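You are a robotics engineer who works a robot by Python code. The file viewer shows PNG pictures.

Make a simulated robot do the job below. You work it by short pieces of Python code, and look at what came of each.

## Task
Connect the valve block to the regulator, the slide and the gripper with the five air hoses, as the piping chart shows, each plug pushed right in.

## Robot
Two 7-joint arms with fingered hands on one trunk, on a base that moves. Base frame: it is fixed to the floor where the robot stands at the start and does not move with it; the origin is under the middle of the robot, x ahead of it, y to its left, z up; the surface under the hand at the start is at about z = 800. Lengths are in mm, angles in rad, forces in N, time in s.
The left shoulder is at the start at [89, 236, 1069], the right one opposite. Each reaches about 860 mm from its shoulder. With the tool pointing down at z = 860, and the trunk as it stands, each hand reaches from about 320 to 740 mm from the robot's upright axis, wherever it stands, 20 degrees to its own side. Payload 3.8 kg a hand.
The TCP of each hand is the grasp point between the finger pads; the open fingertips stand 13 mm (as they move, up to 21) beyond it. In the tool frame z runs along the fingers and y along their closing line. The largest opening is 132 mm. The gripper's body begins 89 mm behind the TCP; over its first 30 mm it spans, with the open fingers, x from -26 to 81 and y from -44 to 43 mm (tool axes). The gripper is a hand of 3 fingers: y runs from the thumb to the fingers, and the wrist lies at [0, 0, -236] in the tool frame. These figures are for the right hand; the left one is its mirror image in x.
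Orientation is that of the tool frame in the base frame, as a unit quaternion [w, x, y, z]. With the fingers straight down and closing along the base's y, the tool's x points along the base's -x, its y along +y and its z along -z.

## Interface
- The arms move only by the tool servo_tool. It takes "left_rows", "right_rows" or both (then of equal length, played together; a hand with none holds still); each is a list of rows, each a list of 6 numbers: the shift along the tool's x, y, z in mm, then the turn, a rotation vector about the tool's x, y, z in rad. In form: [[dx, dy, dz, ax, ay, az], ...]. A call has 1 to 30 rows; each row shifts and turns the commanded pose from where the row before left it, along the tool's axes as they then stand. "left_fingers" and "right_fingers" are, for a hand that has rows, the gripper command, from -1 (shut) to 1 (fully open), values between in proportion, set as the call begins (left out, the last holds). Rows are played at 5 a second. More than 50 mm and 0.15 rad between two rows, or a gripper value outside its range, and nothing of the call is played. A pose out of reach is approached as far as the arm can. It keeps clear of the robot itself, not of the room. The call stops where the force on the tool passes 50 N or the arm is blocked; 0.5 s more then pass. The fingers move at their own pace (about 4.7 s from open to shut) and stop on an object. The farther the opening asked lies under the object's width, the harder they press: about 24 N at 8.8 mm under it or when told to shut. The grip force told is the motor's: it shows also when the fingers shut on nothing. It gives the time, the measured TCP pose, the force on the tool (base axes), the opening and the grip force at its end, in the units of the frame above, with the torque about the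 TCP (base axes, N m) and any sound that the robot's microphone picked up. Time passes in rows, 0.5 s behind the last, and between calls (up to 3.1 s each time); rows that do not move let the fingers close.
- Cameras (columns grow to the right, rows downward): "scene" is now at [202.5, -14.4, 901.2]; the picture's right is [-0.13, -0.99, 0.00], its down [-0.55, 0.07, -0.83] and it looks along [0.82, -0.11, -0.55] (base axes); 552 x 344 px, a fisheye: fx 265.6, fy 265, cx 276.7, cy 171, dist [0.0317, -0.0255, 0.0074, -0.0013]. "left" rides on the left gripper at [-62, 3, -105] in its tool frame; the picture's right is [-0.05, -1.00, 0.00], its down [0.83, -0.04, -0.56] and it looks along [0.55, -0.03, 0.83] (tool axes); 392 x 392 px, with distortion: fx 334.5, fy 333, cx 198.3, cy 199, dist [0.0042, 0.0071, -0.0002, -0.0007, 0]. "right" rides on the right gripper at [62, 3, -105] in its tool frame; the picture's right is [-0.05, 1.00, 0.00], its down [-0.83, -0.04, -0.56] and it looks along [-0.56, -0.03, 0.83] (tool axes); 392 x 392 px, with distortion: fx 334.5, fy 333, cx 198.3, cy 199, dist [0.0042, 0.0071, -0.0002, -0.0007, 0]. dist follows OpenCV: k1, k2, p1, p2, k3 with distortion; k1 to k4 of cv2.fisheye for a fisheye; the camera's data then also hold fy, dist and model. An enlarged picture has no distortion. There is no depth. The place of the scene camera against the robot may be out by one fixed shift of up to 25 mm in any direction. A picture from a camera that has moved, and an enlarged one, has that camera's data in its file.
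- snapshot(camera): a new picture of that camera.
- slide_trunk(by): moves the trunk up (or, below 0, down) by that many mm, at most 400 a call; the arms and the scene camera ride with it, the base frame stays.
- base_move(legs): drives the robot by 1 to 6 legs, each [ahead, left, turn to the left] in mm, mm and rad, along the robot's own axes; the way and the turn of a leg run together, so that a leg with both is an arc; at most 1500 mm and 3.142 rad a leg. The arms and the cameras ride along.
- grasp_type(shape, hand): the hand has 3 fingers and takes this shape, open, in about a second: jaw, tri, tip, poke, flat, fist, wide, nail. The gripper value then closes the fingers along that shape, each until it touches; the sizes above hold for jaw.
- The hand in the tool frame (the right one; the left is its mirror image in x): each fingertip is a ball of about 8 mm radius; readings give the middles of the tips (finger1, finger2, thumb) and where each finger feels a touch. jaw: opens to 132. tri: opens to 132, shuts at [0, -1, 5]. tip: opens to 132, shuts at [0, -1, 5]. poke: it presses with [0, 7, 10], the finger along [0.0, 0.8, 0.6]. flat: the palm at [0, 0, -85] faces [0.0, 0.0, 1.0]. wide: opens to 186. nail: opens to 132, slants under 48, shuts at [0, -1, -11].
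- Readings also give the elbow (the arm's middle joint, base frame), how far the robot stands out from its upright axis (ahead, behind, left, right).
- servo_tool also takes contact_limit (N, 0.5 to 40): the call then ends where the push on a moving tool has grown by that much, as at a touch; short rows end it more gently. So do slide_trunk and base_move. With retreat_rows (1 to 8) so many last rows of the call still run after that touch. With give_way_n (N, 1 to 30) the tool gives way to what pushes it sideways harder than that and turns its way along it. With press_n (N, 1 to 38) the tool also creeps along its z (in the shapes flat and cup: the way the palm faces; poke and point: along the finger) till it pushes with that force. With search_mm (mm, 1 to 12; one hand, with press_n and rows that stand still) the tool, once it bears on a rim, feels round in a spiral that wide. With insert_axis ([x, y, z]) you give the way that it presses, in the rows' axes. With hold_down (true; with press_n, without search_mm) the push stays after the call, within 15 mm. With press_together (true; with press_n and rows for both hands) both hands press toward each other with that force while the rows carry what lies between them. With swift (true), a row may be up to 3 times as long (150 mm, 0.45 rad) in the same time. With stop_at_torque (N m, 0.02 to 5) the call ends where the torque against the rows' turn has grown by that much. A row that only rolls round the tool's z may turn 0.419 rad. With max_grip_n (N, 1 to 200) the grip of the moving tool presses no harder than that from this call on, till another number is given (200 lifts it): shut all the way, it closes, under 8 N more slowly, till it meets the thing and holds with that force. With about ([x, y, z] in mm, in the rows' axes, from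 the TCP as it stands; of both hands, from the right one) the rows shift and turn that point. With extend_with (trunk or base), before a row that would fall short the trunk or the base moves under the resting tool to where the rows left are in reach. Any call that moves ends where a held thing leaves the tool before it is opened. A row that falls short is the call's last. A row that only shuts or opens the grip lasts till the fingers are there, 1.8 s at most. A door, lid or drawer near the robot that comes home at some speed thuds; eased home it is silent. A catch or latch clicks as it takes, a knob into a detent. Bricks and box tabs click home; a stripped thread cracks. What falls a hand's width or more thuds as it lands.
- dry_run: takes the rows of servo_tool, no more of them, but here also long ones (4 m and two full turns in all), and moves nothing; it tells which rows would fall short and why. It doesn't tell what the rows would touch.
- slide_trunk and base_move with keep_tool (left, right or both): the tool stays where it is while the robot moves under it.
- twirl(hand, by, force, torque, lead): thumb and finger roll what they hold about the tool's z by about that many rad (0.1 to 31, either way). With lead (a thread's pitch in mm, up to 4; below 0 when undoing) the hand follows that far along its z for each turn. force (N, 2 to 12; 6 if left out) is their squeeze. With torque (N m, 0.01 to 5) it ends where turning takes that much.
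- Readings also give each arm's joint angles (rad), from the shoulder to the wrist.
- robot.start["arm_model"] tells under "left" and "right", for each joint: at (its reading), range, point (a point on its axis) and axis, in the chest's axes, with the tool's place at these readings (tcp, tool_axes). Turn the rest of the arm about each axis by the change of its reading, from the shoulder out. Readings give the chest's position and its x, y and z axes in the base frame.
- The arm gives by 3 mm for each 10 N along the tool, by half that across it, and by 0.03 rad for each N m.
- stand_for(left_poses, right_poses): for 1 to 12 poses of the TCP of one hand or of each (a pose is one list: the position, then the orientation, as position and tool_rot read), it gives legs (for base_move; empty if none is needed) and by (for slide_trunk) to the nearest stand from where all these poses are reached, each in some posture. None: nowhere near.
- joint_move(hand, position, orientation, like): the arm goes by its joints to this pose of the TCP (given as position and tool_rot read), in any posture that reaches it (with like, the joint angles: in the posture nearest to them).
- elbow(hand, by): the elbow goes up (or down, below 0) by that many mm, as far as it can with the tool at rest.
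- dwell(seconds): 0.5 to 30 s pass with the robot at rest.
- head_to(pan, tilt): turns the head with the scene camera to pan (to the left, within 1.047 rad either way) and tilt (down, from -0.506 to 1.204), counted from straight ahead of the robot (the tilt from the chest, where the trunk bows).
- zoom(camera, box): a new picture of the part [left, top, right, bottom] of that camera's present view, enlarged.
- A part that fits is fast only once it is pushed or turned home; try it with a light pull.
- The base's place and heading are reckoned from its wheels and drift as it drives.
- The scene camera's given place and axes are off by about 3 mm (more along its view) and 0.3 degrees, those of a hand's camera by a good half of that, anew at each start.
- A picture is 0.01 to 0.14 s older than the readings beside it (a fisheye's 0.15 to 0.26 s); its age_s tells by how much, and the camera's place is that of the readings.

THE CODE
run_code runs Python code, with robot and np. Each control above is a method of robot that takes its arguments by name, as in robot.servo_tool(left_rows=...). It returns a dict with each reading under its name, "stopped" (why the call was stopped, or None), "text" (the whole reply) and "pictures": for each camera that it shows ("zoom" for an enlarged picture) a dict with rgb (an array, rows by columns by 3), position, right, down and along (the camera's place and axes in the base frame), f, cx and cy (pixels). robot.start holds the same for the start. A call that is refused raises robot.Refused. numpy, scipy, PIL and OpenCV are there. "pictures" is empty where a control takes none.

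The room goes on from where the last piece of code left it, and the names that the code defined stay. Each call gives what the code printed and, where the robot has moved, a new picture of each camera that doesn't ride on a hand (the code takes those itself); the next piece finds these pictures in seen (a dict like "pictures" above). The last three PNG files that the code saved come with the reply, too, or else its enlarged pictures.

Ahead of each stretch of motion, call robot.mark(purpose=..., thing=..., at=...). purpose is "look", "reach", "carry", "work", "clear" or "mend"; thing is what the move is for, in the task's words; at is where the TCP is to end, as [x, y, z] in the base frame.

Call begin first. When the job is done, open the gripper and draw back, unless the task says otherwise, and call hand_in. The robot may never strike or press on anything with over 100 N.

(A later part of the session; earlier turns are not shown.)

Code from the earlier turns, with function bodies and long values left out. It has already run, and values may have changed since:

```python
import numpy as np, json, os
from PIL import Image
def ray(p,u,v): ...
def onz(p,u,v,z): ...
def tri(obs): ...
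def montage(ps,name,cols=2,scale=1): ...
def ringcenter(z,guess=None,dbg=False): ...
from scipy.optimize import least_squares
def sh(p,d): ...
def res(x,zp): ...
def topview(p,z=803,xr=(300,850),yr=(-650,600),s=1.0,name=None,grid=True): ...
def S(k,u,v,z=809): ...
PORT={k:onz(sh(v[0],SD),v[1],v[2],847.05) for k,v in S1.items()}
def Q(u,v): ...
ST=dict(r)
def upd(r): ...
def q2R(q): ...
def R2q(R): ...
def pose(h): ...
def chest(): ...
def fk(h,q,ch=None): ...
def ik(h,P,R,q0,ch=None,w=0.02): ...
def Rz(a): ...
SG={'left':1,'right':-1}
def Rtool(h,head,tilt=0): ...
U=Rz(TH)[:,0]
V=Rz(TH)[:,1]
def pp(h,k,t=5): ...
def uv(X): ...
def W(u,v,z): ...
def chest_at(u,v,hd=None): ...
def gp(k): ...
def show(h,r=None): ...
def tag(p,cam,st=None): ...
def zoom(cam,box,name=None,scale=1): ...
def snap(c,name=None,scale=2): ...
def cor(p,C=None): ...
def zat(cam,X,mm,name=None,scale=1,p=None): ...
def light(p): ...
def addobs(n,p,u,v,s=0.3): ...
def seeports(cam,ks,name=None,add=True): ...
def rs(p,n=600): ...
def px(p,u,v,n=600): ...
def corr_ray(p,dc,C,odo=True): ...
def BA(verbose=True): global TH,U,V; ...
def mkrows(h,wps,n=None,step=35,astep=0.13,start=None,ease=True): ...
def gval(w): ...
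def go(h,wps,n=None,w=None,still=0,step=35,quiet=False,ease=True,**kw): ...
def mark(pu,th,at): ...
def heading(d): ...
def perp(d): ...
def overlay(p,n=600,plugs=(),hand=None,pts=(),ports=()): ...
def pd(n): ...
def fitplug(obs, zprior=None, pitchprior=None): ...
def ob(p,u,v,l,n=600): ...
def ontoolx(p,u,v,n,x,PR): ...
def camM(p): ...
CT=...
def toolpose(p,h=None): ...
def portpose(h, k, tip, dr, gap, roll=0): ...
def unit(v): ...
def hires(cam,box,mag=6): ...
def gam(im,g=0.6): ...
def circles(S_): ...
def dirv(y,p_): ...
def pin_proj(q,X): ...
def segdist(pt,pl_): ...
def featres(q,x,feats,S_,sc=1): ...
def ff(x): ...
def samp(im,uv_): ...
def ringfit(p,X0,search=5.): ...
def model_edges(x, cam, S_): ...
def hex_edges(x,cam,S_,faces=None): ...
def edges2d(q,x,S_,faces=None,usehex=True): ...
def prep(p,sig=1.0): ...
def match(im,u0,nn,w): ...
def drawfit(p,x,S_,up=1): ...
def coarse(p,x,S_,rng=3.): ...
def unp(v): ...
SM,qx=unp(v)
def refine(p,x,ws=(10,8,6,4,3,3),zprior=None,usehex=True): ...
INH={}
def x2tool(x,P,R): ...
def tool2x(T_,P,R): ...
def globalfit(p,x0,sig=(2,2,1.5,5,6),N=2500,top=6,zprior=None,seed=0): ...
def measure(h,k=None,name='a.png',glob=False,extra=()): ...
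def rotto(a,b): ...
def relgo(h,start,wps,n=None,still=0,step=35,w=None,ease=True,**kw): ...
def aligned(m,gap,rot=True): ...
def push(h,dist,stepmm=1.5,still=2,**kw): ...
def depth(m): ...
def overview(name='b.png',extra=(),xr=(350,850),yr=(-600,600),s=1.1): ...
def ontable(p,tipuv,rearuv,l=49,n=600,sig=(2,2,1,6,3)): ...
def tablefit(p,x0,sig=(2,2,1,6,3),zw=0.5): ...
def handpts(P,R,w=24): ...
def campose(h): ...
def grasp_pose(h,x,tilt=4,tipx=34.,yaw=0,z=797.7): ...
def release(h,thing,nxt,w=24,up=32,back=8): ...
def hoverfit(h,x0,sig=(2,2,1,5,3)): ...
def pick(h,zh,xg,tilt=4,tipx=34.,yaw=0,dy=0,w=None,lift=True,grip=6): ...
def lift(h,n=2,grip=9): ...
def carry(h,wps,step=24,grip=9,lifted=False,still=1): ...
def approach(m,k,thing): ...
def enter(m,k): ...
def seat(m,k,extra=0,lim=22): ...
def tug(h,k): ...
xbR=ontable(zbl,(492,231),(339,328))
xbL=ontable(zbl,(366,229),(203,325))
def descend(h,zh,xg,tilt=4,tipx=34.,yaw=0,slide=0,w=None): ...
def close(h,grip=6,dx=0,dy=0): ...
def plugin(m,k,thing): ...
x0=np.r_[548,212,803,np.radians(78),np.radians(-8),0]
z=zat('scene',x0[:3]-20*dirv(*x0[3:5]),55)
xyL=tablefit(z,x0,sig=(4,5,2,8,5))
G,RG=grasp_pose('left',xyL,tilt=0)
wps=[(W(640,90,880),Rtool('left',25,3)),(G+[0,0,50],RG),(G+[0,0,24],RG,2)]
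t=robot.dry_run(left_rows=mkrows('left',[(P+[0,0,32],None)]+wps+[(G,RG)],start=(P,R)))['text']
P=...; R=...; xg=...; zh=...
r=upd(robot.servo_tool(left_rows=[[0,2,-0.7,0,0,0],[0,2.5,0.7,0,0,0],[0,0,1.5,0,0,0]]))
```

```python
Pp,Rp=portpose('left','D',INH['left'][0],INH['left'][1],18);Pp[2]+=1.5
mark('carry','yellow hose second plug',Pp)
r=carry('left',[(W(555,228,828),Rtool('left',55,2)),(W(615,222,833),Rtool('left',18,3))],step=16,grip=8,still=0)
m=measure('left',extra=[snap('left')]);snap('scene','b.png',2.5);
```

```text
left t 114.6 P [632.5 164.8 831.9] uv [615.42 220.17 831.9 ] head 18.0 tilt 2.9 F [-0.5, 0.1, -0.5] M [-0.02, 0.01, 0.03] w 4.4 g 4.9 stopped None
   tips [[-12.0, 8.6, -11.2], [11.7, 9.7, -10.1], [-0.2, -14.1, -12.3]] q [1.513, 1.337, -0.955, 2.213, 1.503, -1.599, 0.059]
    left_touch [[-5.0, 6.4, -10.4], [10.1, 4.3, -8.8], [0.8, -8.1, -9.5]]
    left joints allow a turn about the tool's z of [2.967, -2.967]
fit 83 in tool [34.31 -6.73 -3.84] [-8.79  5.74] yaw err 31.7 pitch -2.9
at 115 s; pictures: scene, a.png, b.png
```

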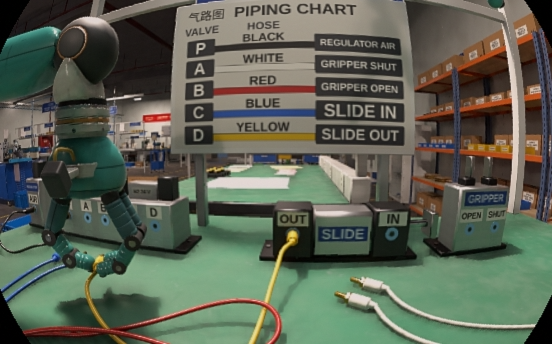

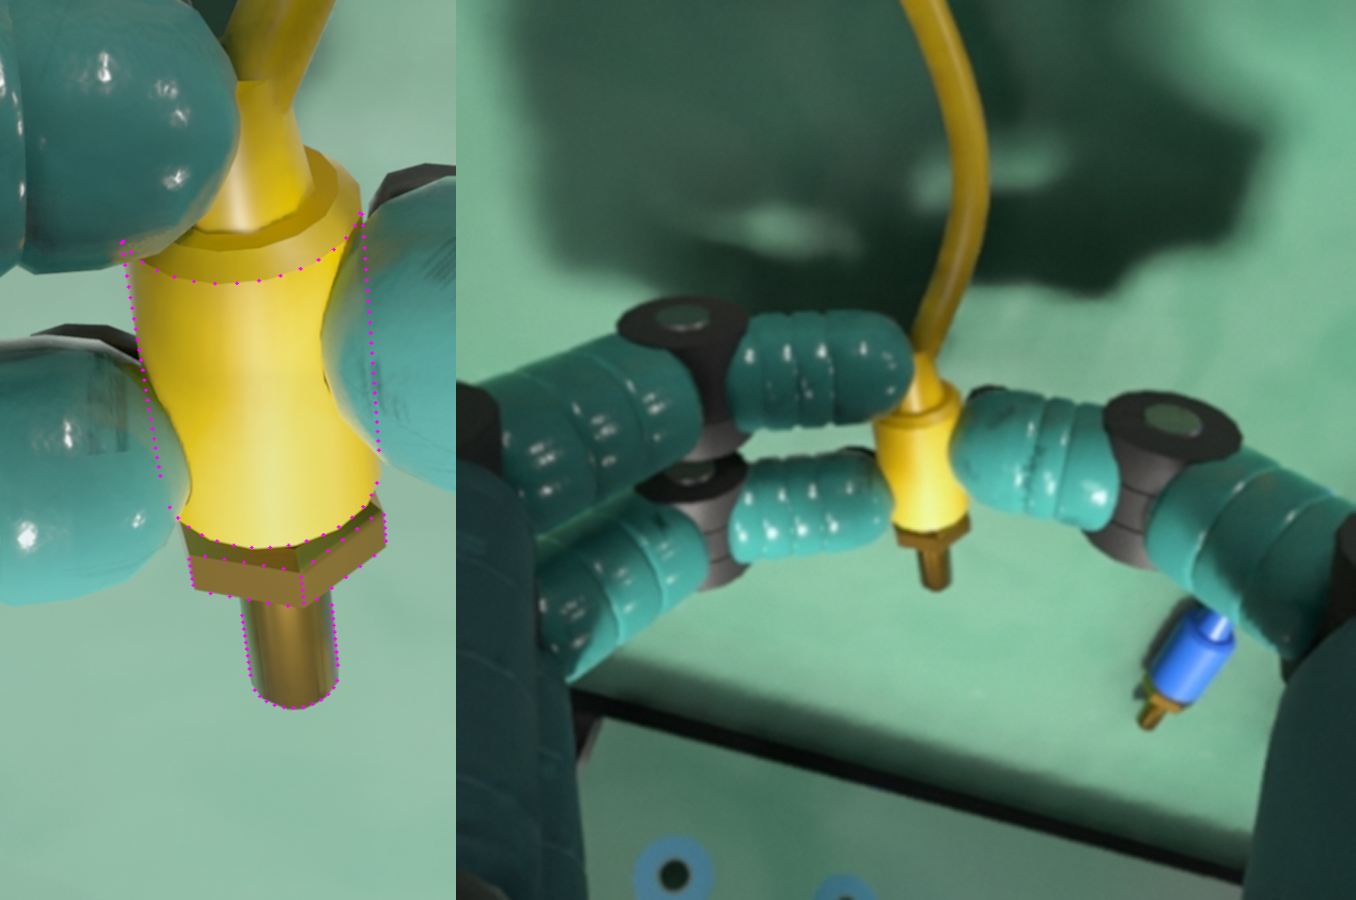

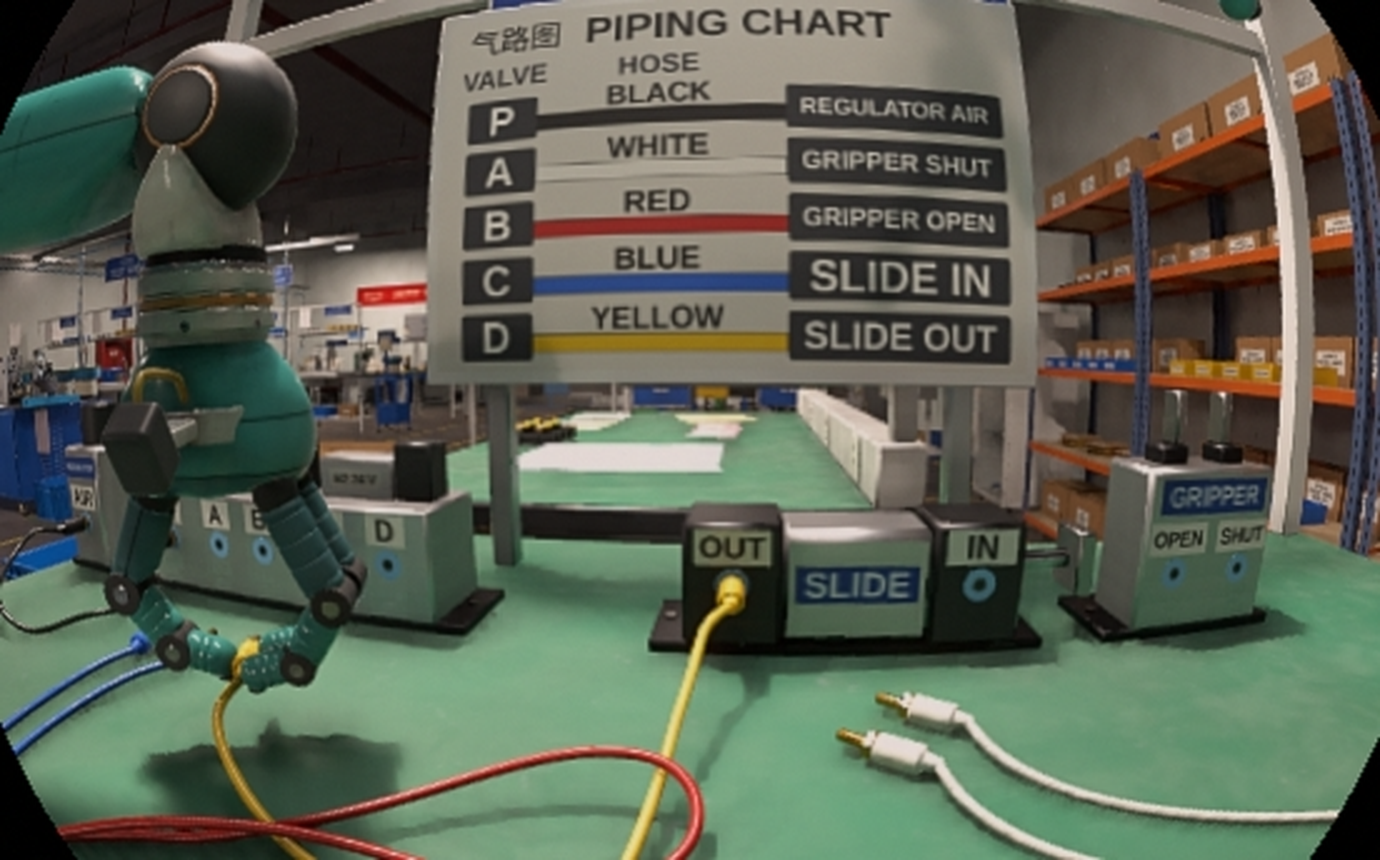

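```python
Pp,Rp=portpose('left','D',INH['left'][0],INH['left'][1],16);Pp[2]+=1.5
r=carry('left',[(W(670,222,837),Rtool('left',-8,5)),(Pp,Rp,3)],step=16,grip=8,lifted=True)
m=measure('left','D',extra=[zat('scene',PORT['D']-20*U,90)]);snap('scene','b.png',2.5);
```

```text
left t 116.4 P [721.9 158.9 838.5] uv [704.99 222.21 838.5 ] head -13.7 tilt 6.0 F [-0.5, -0.8, 0.1] M [0.01, 0.02, 0.01] w 4.2 g 5.2 stopped None
   tips [[-12.1, 8.0, -10.1], [11.7, 9.7, -10.1], [-0.2, -14.1, -12.3]] q [1.588, 1.243, -0.988, 1.911, 1.459, -1.566, -0.695]
    left_touch [[-5.2, 6.2, -10.0], [10.0, 4.0, -7.6], [0.5, -8.1, -8.7]]
    left joints allow a turn about the tool's z of [2.269, -3.665]
fit 78 in tool [34.06 -6.58 -4.46] [-8.59  5.18] yaw err -0.1 pitch 0.8
ring n 101 at [755.48 225.64 845.47] plane [755.85 225.62 845.18] port-tip [15.01  1.57 -1.11]
at 116 s; pictures: scene, a.png, b.png
```

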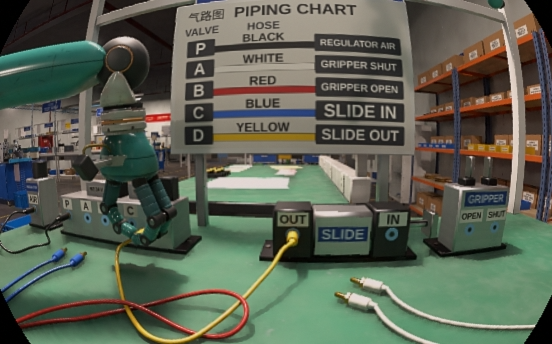

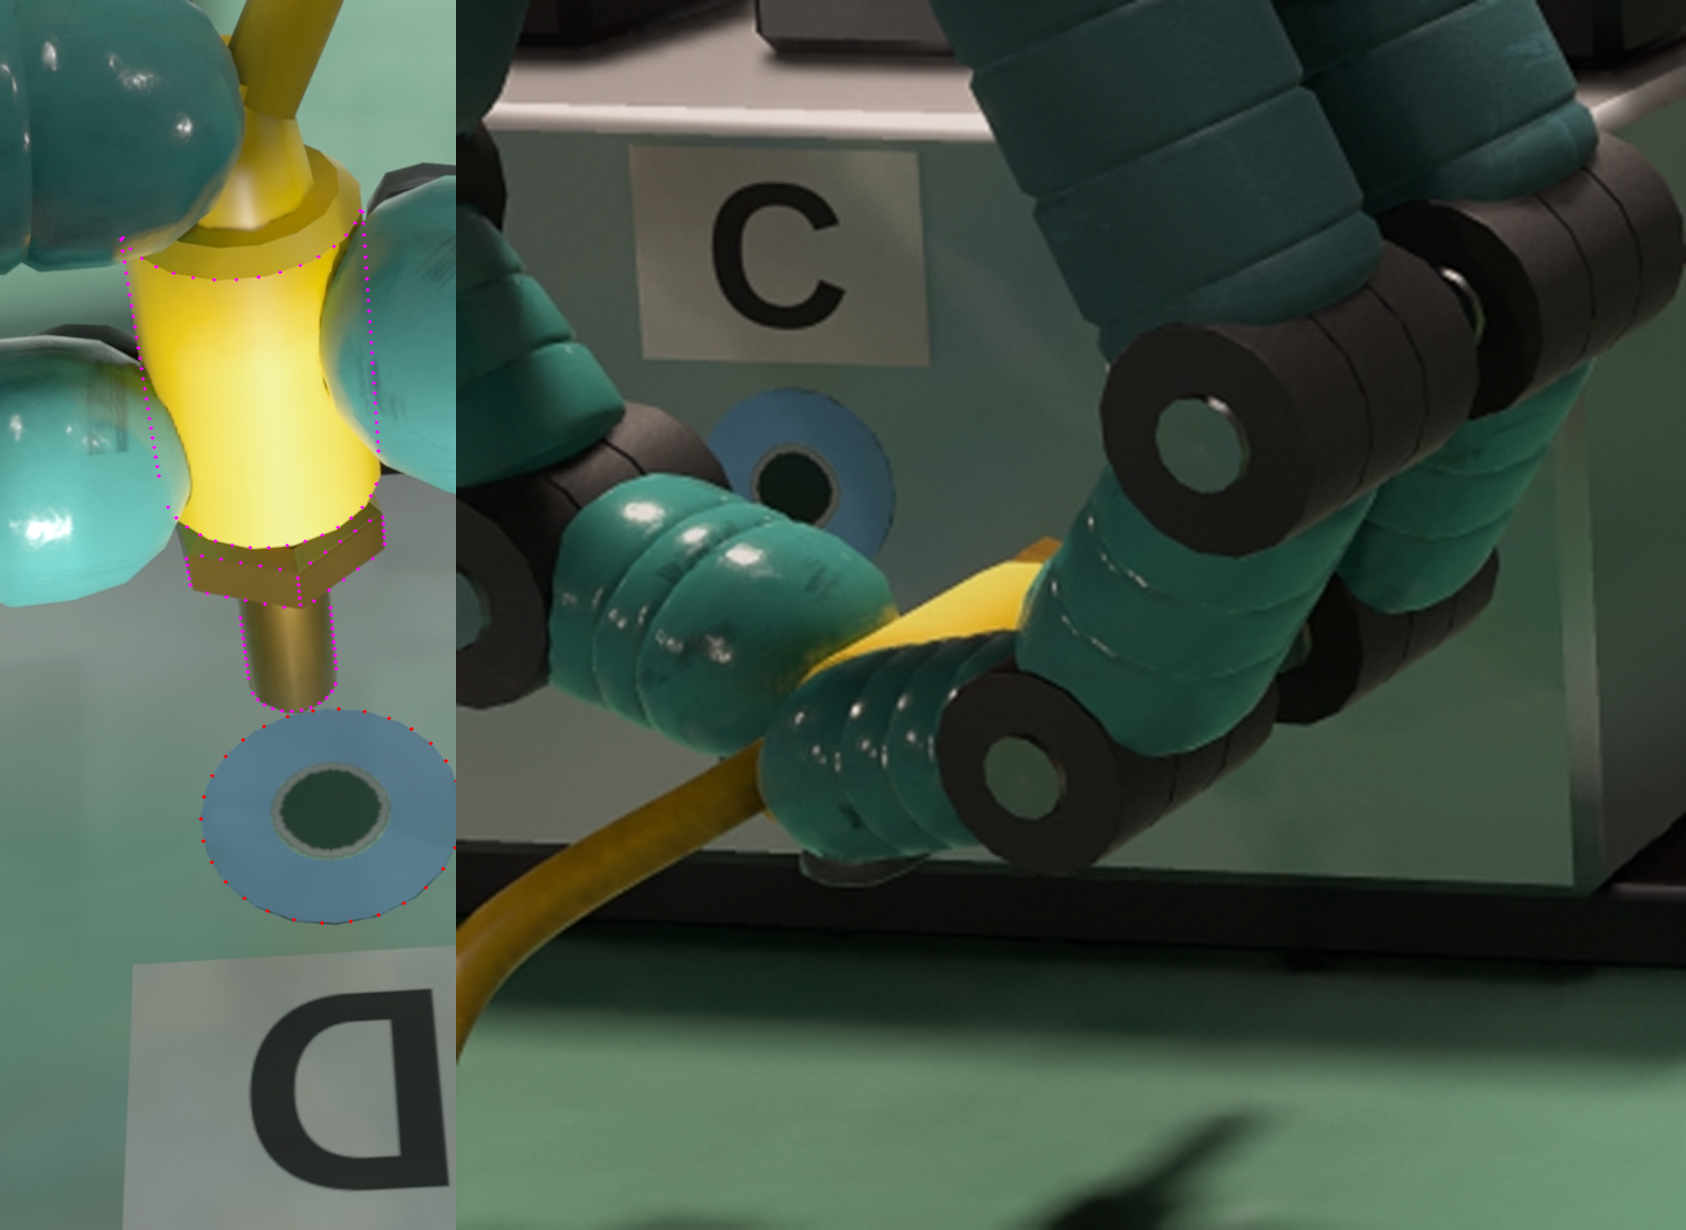

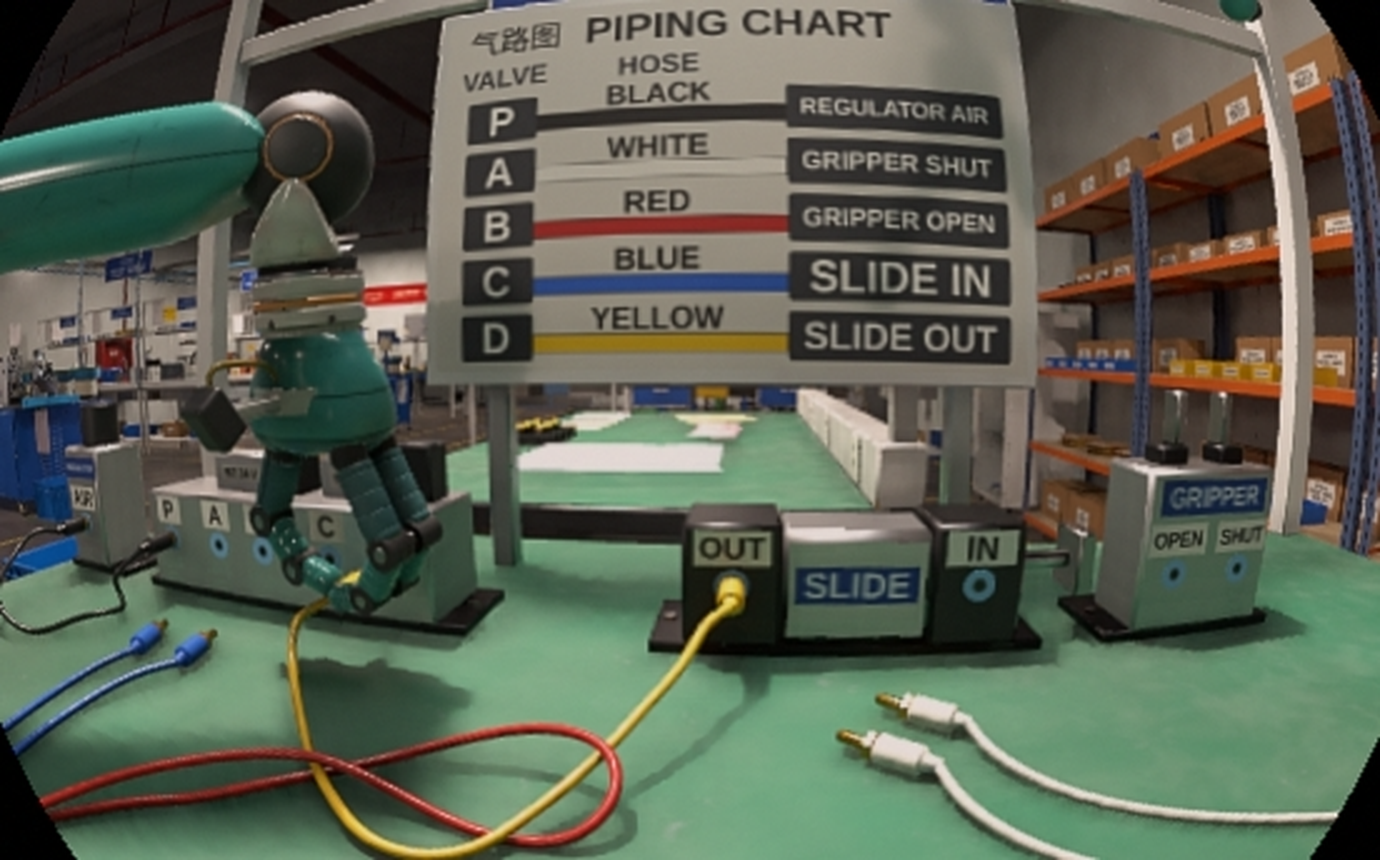

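```python
GRIP=12
def seat(m,k,extra=0,lim=22):
    h=m['h'];R=m['R'];dp=depth(m)-0.5;d=m['d'];lat=(d-(d@U)*U)*26;lat=lat*min(1,1.5/max(np.linalg.norm(lat),1e-6))
    F0=-np.array(ST[h+'_wrist_force'])@U;dist=13.6-dp+(20-F0)*0.45+1+extra;n=int(np.ceil(dist/2.2))
    rows=[list(R.T@(U*dist/n+(lat/2 if i<2 else 0)))+[0,0,0] for i in range(n)]+[[0.]*6]*2
    r=upd(robot.servo_tool(**{h+'_rows':rows},contact_limit=lim,max_grip_n=GRIP));show(h,r)
    m=measure(h,k);print('pushed',dist,'depth',depth(m));return m,r
m,ok=plugin(m,'D','yellow hose plug into valve port D');print(ok)
```

```text
left t 117.5 P [734. 160. 838.] uv [716.95 224.38 838.  ] head -13.6 tilt 5.1 F [0.7, -0.1, 0.5] M [-0.03, 0.0, 0.02] w 4.1 g 5.0 stopped None
   tips [[-12.1, 8.0, -10.1], [11.7, 9.7, -10.1], [-0.2, -14.1, -12.3]] q [1.6, 1.216, -0.995, 1.847, 1.463, -1.58, -0.733]
    left_touch [[-4.6, 6.0, -10.0], [10.9, 3.7, -8.3], [1.1, -8.3, -9.0]]
    left joints allow a turn about the tool's z of [2.269, -3.665]
fit 77 in tool [34.11 -6.58 -4.43] [-8.59  5.11] yaw err 0.1 pitch 0.1
ring n 106 at [755.05 226.71 844.33] plane [755.85 226.67 843.63] port-tip [ 2.9  -0.66 -0.31]
left t 118.6 P [740.  159.6 835.7] uv [722.96 224.51 835.7 ] head -13.7 tilt 5.1 F [-4.6, -0.9, -0.6] M [0.04, -0.06, 0.0] w 4.2 g 5.0 stopped None
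   tips [[-12.1, 8.0, -10.1], [11.7, 9.7, -10.1], [-0.2, -14.1, -12.3]] q [1.606, 1.203, -0.997, 1.815, 1.457, -1.58, -0.75]
    left_touch [[-5.0, 6.3, -10.9], [11.1, 4.6, -7.7], [1.4, -8.6, -9.1]]
    left joints allow a turn about the tool's z of [2.269, -3.665]
fit 66 in tool [33.53 -6.28 -5.2 ] [-8.26  4.82] yaw err -0.3 pitch 0.4
ring n 93 at [754.65 226.26 844.83] plane [755.85 226.2  843.72] port-tip [-3.12  0.   -0.35]
depth 3.4
left t 121.0 P [750.3 157.7 837. ] uv [733.39 223.53 837.  ] head -14.0 tilt 4.4 F [-22.0, 4.6, 1.6] M [0.0, -0.12, 0.02] w 4.2 g 12.1 stopped None
   tips [[-12.1, 8.0, -10.1], [11.3, 8.9, -11.0], [-0.2, -12.8, -11.1]] q [1.62, 1.168, -1.004, 1.749, 1.457, -1.593, -0.791]
    left_mean force [-22.05, 3.11, 1.9]
    left_touch [[-7.0, 4.6, -5.5], [9.1, 3.5, -8.2], [1.9, -7.2, -8.1]]
    right_mean force [-0.09, -0.22, 0.1]
    left joints allow a turn about the tool's z of [2.094, -3.84]
    heard snap
fit 56 in tool [32.84 -7.1  -5.94] [-10.15   3.81] yaw err 1.3 pitch 0.6
ring n 48 at [754.56 225.75 844.66] plane [755.85 225.68 843.3 ] port-tip [-12.04  -0.22  -1.81]
pushed 18.674002827328085 depth 13.61
left t 122.3 P [750.6 158.  837.3] uv [733.66 223.86 837.3 ] head -13.6 tilt 5.2 F [5.8, 0.4, -0.5] M [0.02, 0.07, 0.0] w 3.2 g 12.4 stopped None
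   tips [[-11.5, 6.9, -12.0], [11.4, 8.8, -10.2], [0.6, -14.5, -11.6]] q [1.613, 1.183, -0.995, 1.78, 1.452, -1.587, -0.77]
    left_mean force [5.65, -0.29, -0.37]
    left_touch [[-5.0, 6.3, -10.5], [10.1, 4.7, -7.2], [2.0, -8.5, -7.9]]
    right_mean force [0.37, -0.14, -0.55]
    left joints allow a turn about the tool's z of [2.094, -3.84]
fit 57 in tool [34.02 -6.98 -4.81] [-9.12  5.14] yaw err 0.5 pitch -0.0
ring n 46 at [755.32 225.9  844.37] plane [755.85 225.87 843.82] port-tip [-12.86  -0.09  -0.85]
depth 13.7
True
at 122 s; pictures: scene, b.png, a.png
```

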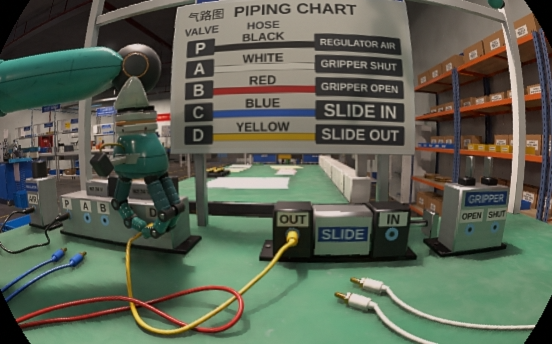

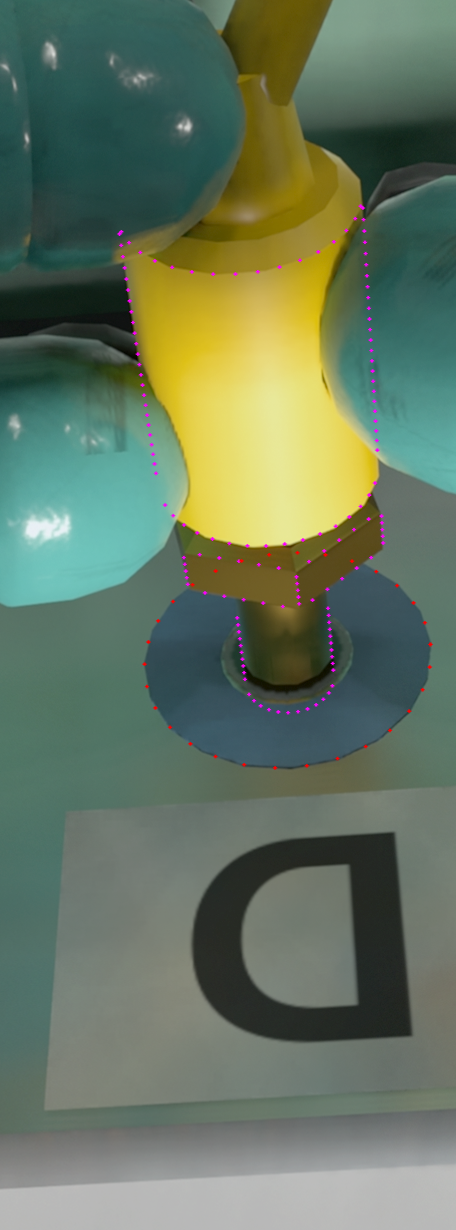

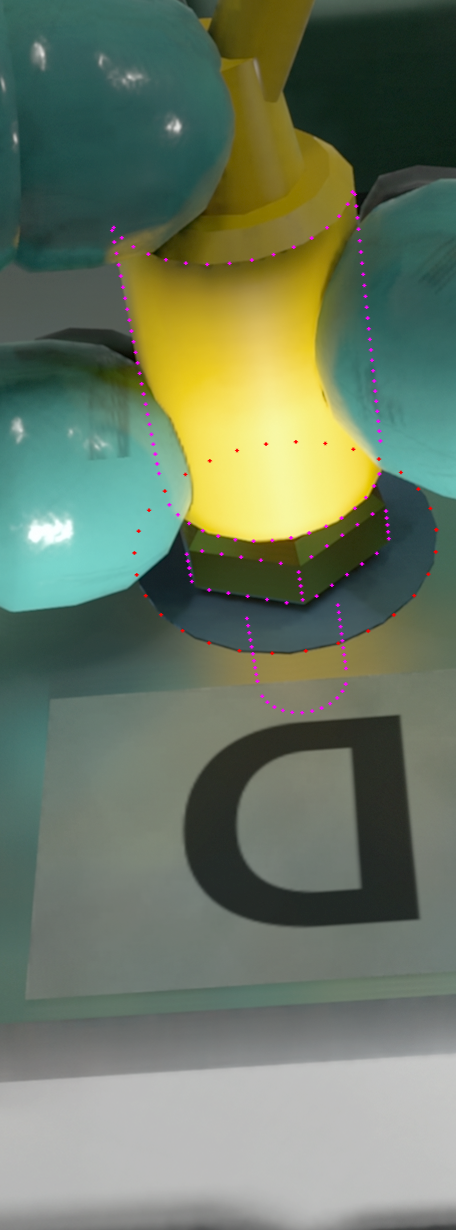

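```python
z=zat('scene',xbR[:3]-20*dirv(*xbR[3:5]),60);xbR=tablefit(z,xbR,sig=(3,3,1,5,2))
z=zat('scene',xbL[:3]-20*dirv(*xbL[3:5]),60);xbL=tablefit(z,xbL,sig=(4,6,1,6,2))
r=release('left','yellow hose second plug',None,back=6)
G,RG=grasp_pose('left',xbR,tilt=3)
mark('reach','blue hose plug',G)
r=relgo('left',campose('left'),[(G+[0,0,66]+10*U-20*V,RG),(G+[0,0,24],RG,2.5)],w=20,step=25)
xs=[]
for n in ('whn','whf'):
    t,d=pd(n);x0=np.r_[t,np.radians(50.6),0,0.5];xs.append(tablefit(zat('scene',t-22*d,60),x0))
xwN,xwF=xs
G,RG=grasp_pose('right',xwN,tilt=3)
mark('reach','white hose plug',G)
r=upd(robot.grasp_type(shape='nail',hand='right'))
r=relgo('right',campose('right'),[(G+[0,0,90],RG,12),(G+[0,0,24],RG,5)],w=20,still=1)
zh,xg=hoverfit('right',xwN,sig=(3,3,1,5,3));P,R=toolpose(zh);print(x2tool(xg,P,R)[:2],x2tool(xwF,P,R)[:2],P-pose('right')[0])
fl=hires('left',[115,125,285,255]);fr=hires('right',[112,125,282,255])
Image.fromarray(gam(fl['rgb'])).save('a.png');Image.fromarray(gam(fr['rgb'])).save('b.png');montage([drawfit(zh,xg,SM),rs(snap('right'),800)],'c.png')
```

```text
fit 135 tip [721.13 266.56 807.1 ] uv [694.69 329.38 807.1 ] head,pitch [ 8.34 -0.12]
fit 128 tip [721.99 313.37 806.84] uv [691.4  376.08 806.84] head,pitch [14.06 -0.06]
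left t 125.0 P [738.6 160.3 868.5] uv [721.5  225.08 868.5 ] head -13.6 tilt 5.2 F [-0.5, 0.9, -0.3] M [-0.05, -0.02, 0.01] w 24.3 g 0.0 stopped None
   tips [[-12.2, 19.9, -10.6], [12.0, 19.3, -10.0], [0.4, -20.4, -12.0]] q [1.651, 1.21, -0.962, 1.813, 1.501, -1.644, -0.747]
    left joints allow a turn about the tool's z of [2.269, -3.665]
left t 126.8 P [685.8 261.8 822.7] uv [659.92 321.51 822.7 ] head 8.6 tilt 2.7 F [0.0, -0.8, 0.0] M [0.03, 0.01, 0.0] w 20.5 g 0.1 stopped None
   tips [[-12.3, 18.5, -11.0], [12.2, 18.0, -11.6], [-0.1, -18.9, -12.1]] q [1.395, 1.513, -0.915, 1.993, 1.539, -1.487, -0.49]
    left joints allow a turn about the tool's z of [2.443, -3.491]
fit 118 tip [659.08 -94.78 806.35] uv [664.88 -36.04 806.35] head,pitch [50.66  0.7 ]
fit 120 tip [ 689.94 -120.23  806.33] uv [697.87 -58.66 806.33] head,pitch [50.84  0.72]
right t 131.6 P [ 636.9 -120.   823.7] uv [645.03 -63.12 823.7 ] head 50.5 tilt 3.0 F [-0.1, 0.3, 0.5] M [-0.02, -0.04, 0.02] w 20.5 g 0.1 stopped None
   tips [[12.1, 17.9, -10.9], [-12.3, 18.1, -11.4], [0.2, -20.3, -12.4]] q [1.932, 0.925, -1.377, 1.95, 1.557, -1.415, -1.084]
    right joints allow a turn about the tool's z of [4.014, -1.92]
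fit 107 tip [659.72 -95.22 808.57] uv [665.57 -36.42 808.57] head,pitch [50.44 -0.39]
(array([-32.76,  -1.28,  14.53]), array([-1.  , -0.  ,  0.06])) (array([-32.52, -40.49,  16.98]), array([-1.  ,  0.01,  0.04])) [ 0.5  -0.22 -2.39]
at 132 s; pictures: scene, a.png, b.png, c.png
```

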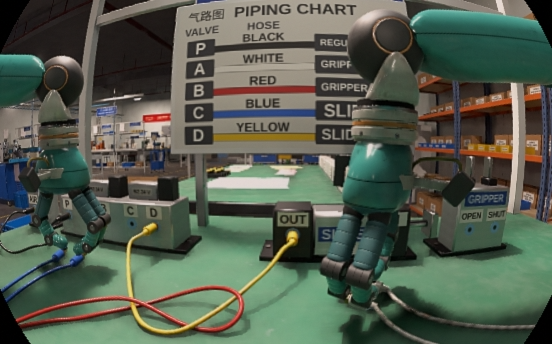

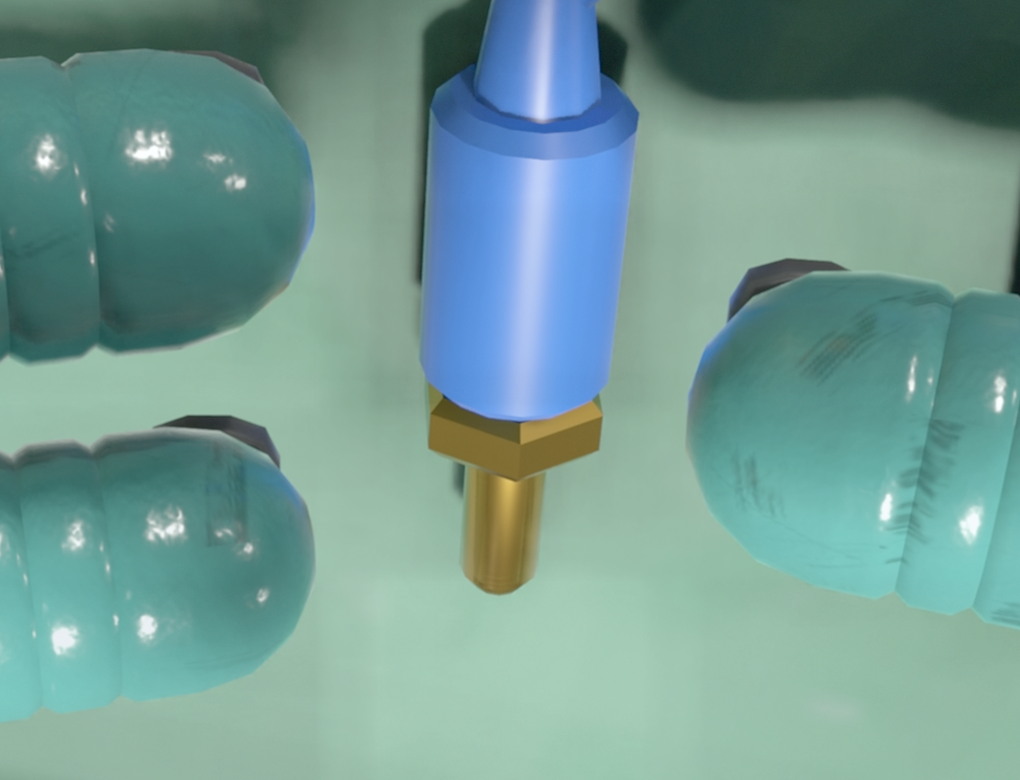

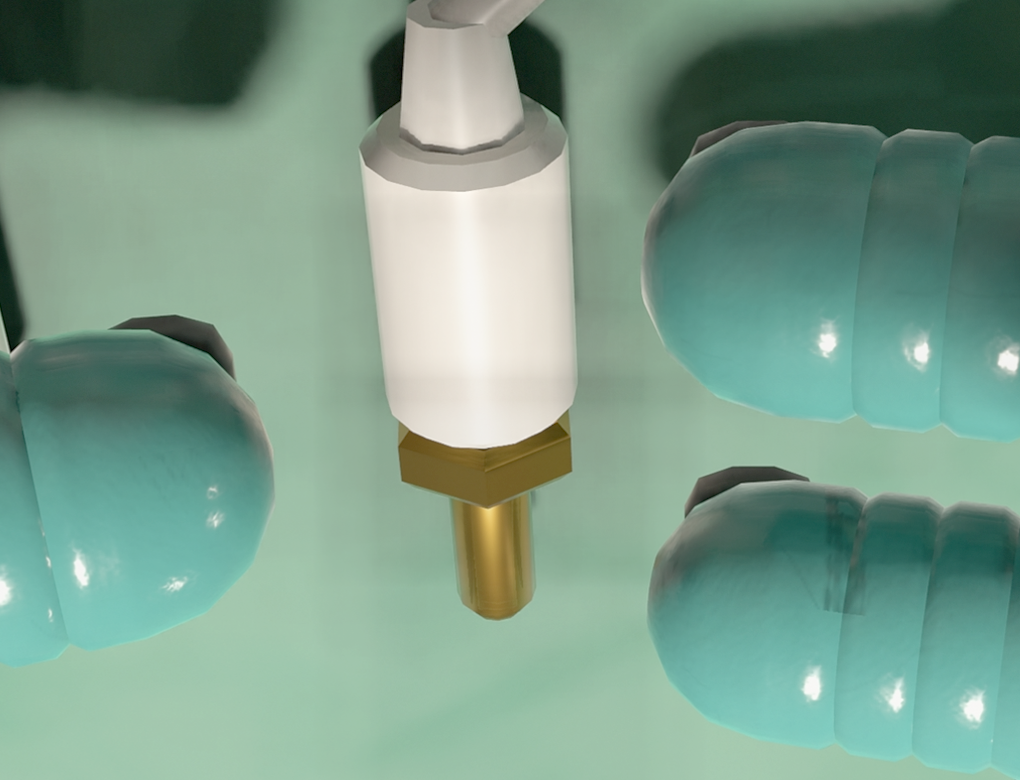

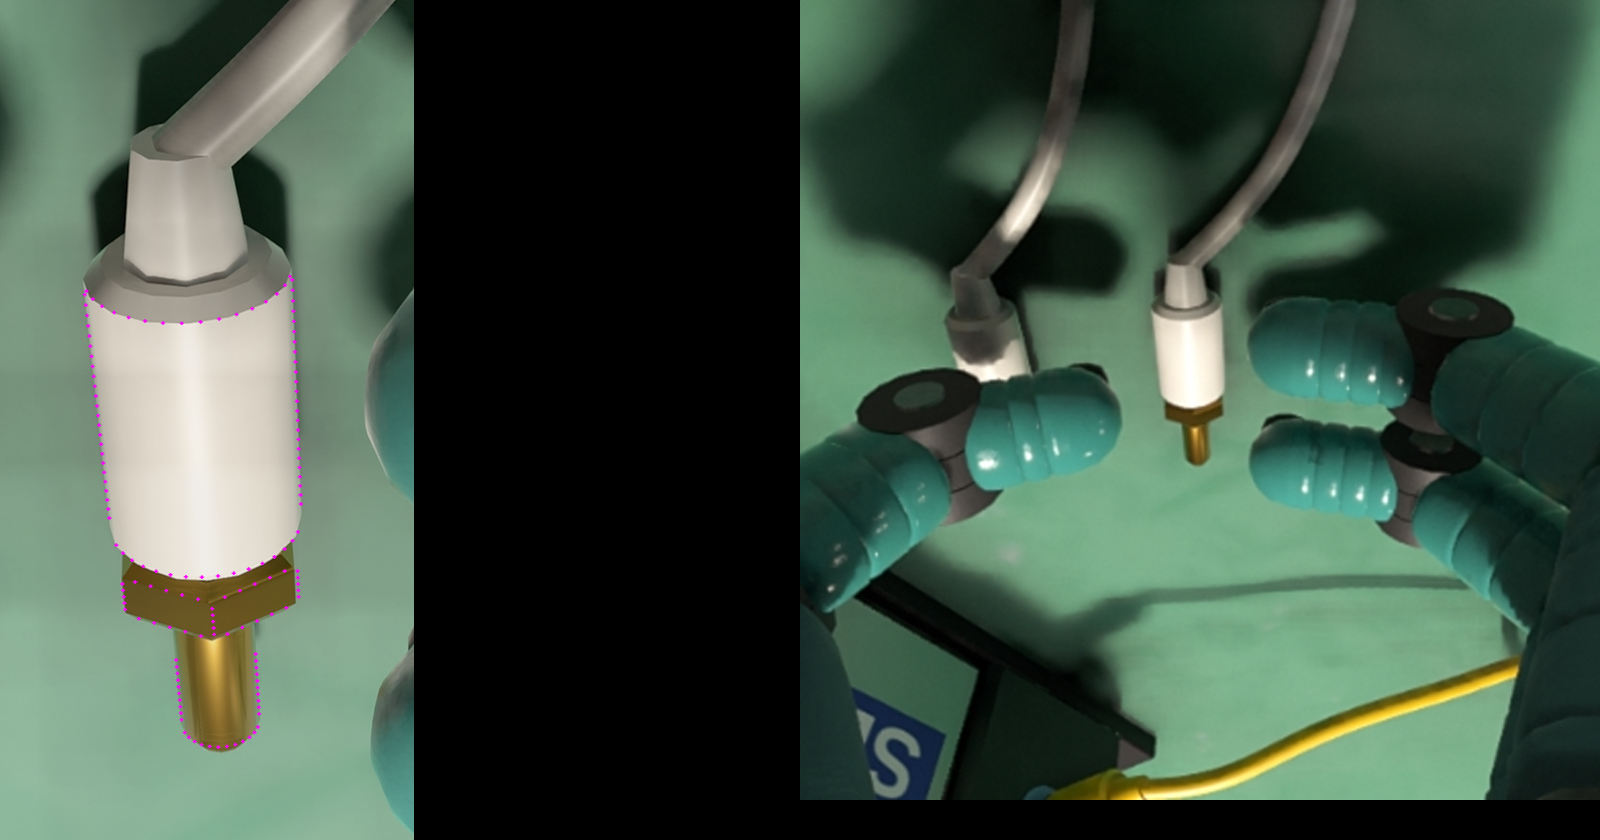

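```python
def tipsin(p,pts):
    P,R=toolpose(p);out=[]
    for (u,v),z in zip(pts,(-11.2,-11.2,-12)):
        o,d=ray(cor(p),u,v);o=R.T@(o-P);d=R.T@d;out.append(o+d*(z-o[2])/d[2])
    return np.array(out)
tl=tipsin(fl,[(163,200),(183,562),(848,434)]);ptr=[(793,270),(782,613),(113,490)];print(tl);print(tipsin(fr,ptr))
c_old=CT['right'][0].copy()
def f(c):
    CT['right']=(c,CT['right'][1]);return np.r_[(tipsin(fr,ptr)*[-1,1,1]-tl)[:,:2].ravel(),(c[2]-c_old[2]-0.8)*0.2]
s=least_squares(f,c_old);f(s.x);print(c_old,s.x,s.fun)
P,R=toolpose(zh);print(x2tool(xg,P,R)[:2])
```

```text
[[-11.67  17.79 -11.2 ]
 [ 11.88  17.53 -11.2 ]
 [  0.41 -19.76 -12.  ]]
[[  9.08  17.3  -11.2 ]
 [-14.65  17.22 -11.2 ]
 [ -2.81 -21.66 -12.  ]]
[  61.7    3.  -107.3] [  62.55    3.89 -104.75] [ 0.32  0.06 -0.13  0.25 -0.2  -0.31  0.35]
(array([-31.9 ,  -0.39,  17.08]), array([-1.  , -0.  ,  0.06]))
at 132 s; pictures: none, as the robot has not moved
```

```python
def descend(h,zh,xg,tilt=4,tipx=34.,yaw=0,slide=0,w=None):
    P,R=toolpose(zh);zc=0.5*(xg[2]-17*np.sin(xg[4])+807.3);G,RG=grasp_pose(h,xg,tilt,tipx,yaw,z=zc-10.0);y=RG[:,1];Zv=np.array([0,0,1.])
    if slide: wps=[(G+10.5*Zv+y*np.sign(slide)*1.0,RG,2),(G+8.5*Zv+y*slide*.52,None,1.5),(G+4.5*Zv+y*slide*.92,None,1.5),(G-4.5*Zv+y*slide,None,4)]
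    else: wps=[(G+7*Zv,RG,2),(G-4.5*Zv,None,5)]
    r=relgo(h,(P,R),wps,ease=False,contact_limit=3,w=w);print('expected contact',G[2])
    INH[h]=(np.array([SG[h]*tipx,-1.-np.sign(slide)*2,-9.5+tipx*(np.radians(tilt)-xg[4])]),RG.T@dirv(*xg[3:5]),x2tool(xg,G,RG)[2])
    return r
r=descend('right',zh,xg,tilt=1,tipx=32,slide=14)
m=measure('right',glob=True,name='b.png',extra=[snap('right')])
if r['right_position'][2]<800: m=close('right')
```

```text
right t 134.1 P [ 627.3 -111.   797.4] uv [634.67 -55.01 797.4 ] head 50.6 tilt 1.1 F [-0.3, 0.1, 0.7] M [-0.02, -0.01, 0.0] w 20.4 g 0.1 stopped stopped in row 9 (right hand): the force on the tool changed by as much as was asked; the commanded pose now lies on the row's line, as far along as the tool got
   tips [[12.1, 17.9, -10.9], [-12.3, 18.1, -11.4], [-0.4, -19.9, -11.3]] q [1.901, 0.869, -1.403, 1.934, 1.527, -1.414, -1.052]
    right_touch [[14.3, 14.8, -3.7], None, [-0.3, -18.5, -4.7]]
    right joints allow a turn about the tool's z of [4.014, -1.92]
    stopped in row 9 (right hand) the force on the tool changed by as much as was asked; the commanded pose now lies on the row's line, as far along as the tool got
expected contact 798.204861765197
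fit 88 in tool [-32.81  -2.53  -9.06] [1.52 1.49] yaw err 57.1 pitch -0.3
right t 135.9 P [ 627.  -110.3  796. ] uv [634.3  -54.34 796.  ] head 50.3 tilt 1.1 F [0.4, -0.5, 5.7] M [0.01, 0.03, 0.03] w 10.1 g 6.1 stopped None
   tips [[11.5, 11.0, -12.0], [-11.7, 12.2, -11.2], [0.4, -13.6, -12.8]] q [1.897, 0.867, -1.403, 1.932, 1.525, -1.412, -1.052]
    left_mean force [0.03, -0.12, -0.11]
    right_mean force [-0.17, 0.01, 2.32]
    right_touch [[10.4, 9.0, -6.8], [-11.0, 8.3, -8.0], [-0.1, -7.4, -9.6]]
    right joints allow a turn about the tool's z of [4.014, -1.92]
fit 72 in tool [-33.41  -1.37  -9.43] [-0.7   1.13] yaw err 54.8 pitch 0.1
at 136 s; pictures: scene, b.png, a.png
```

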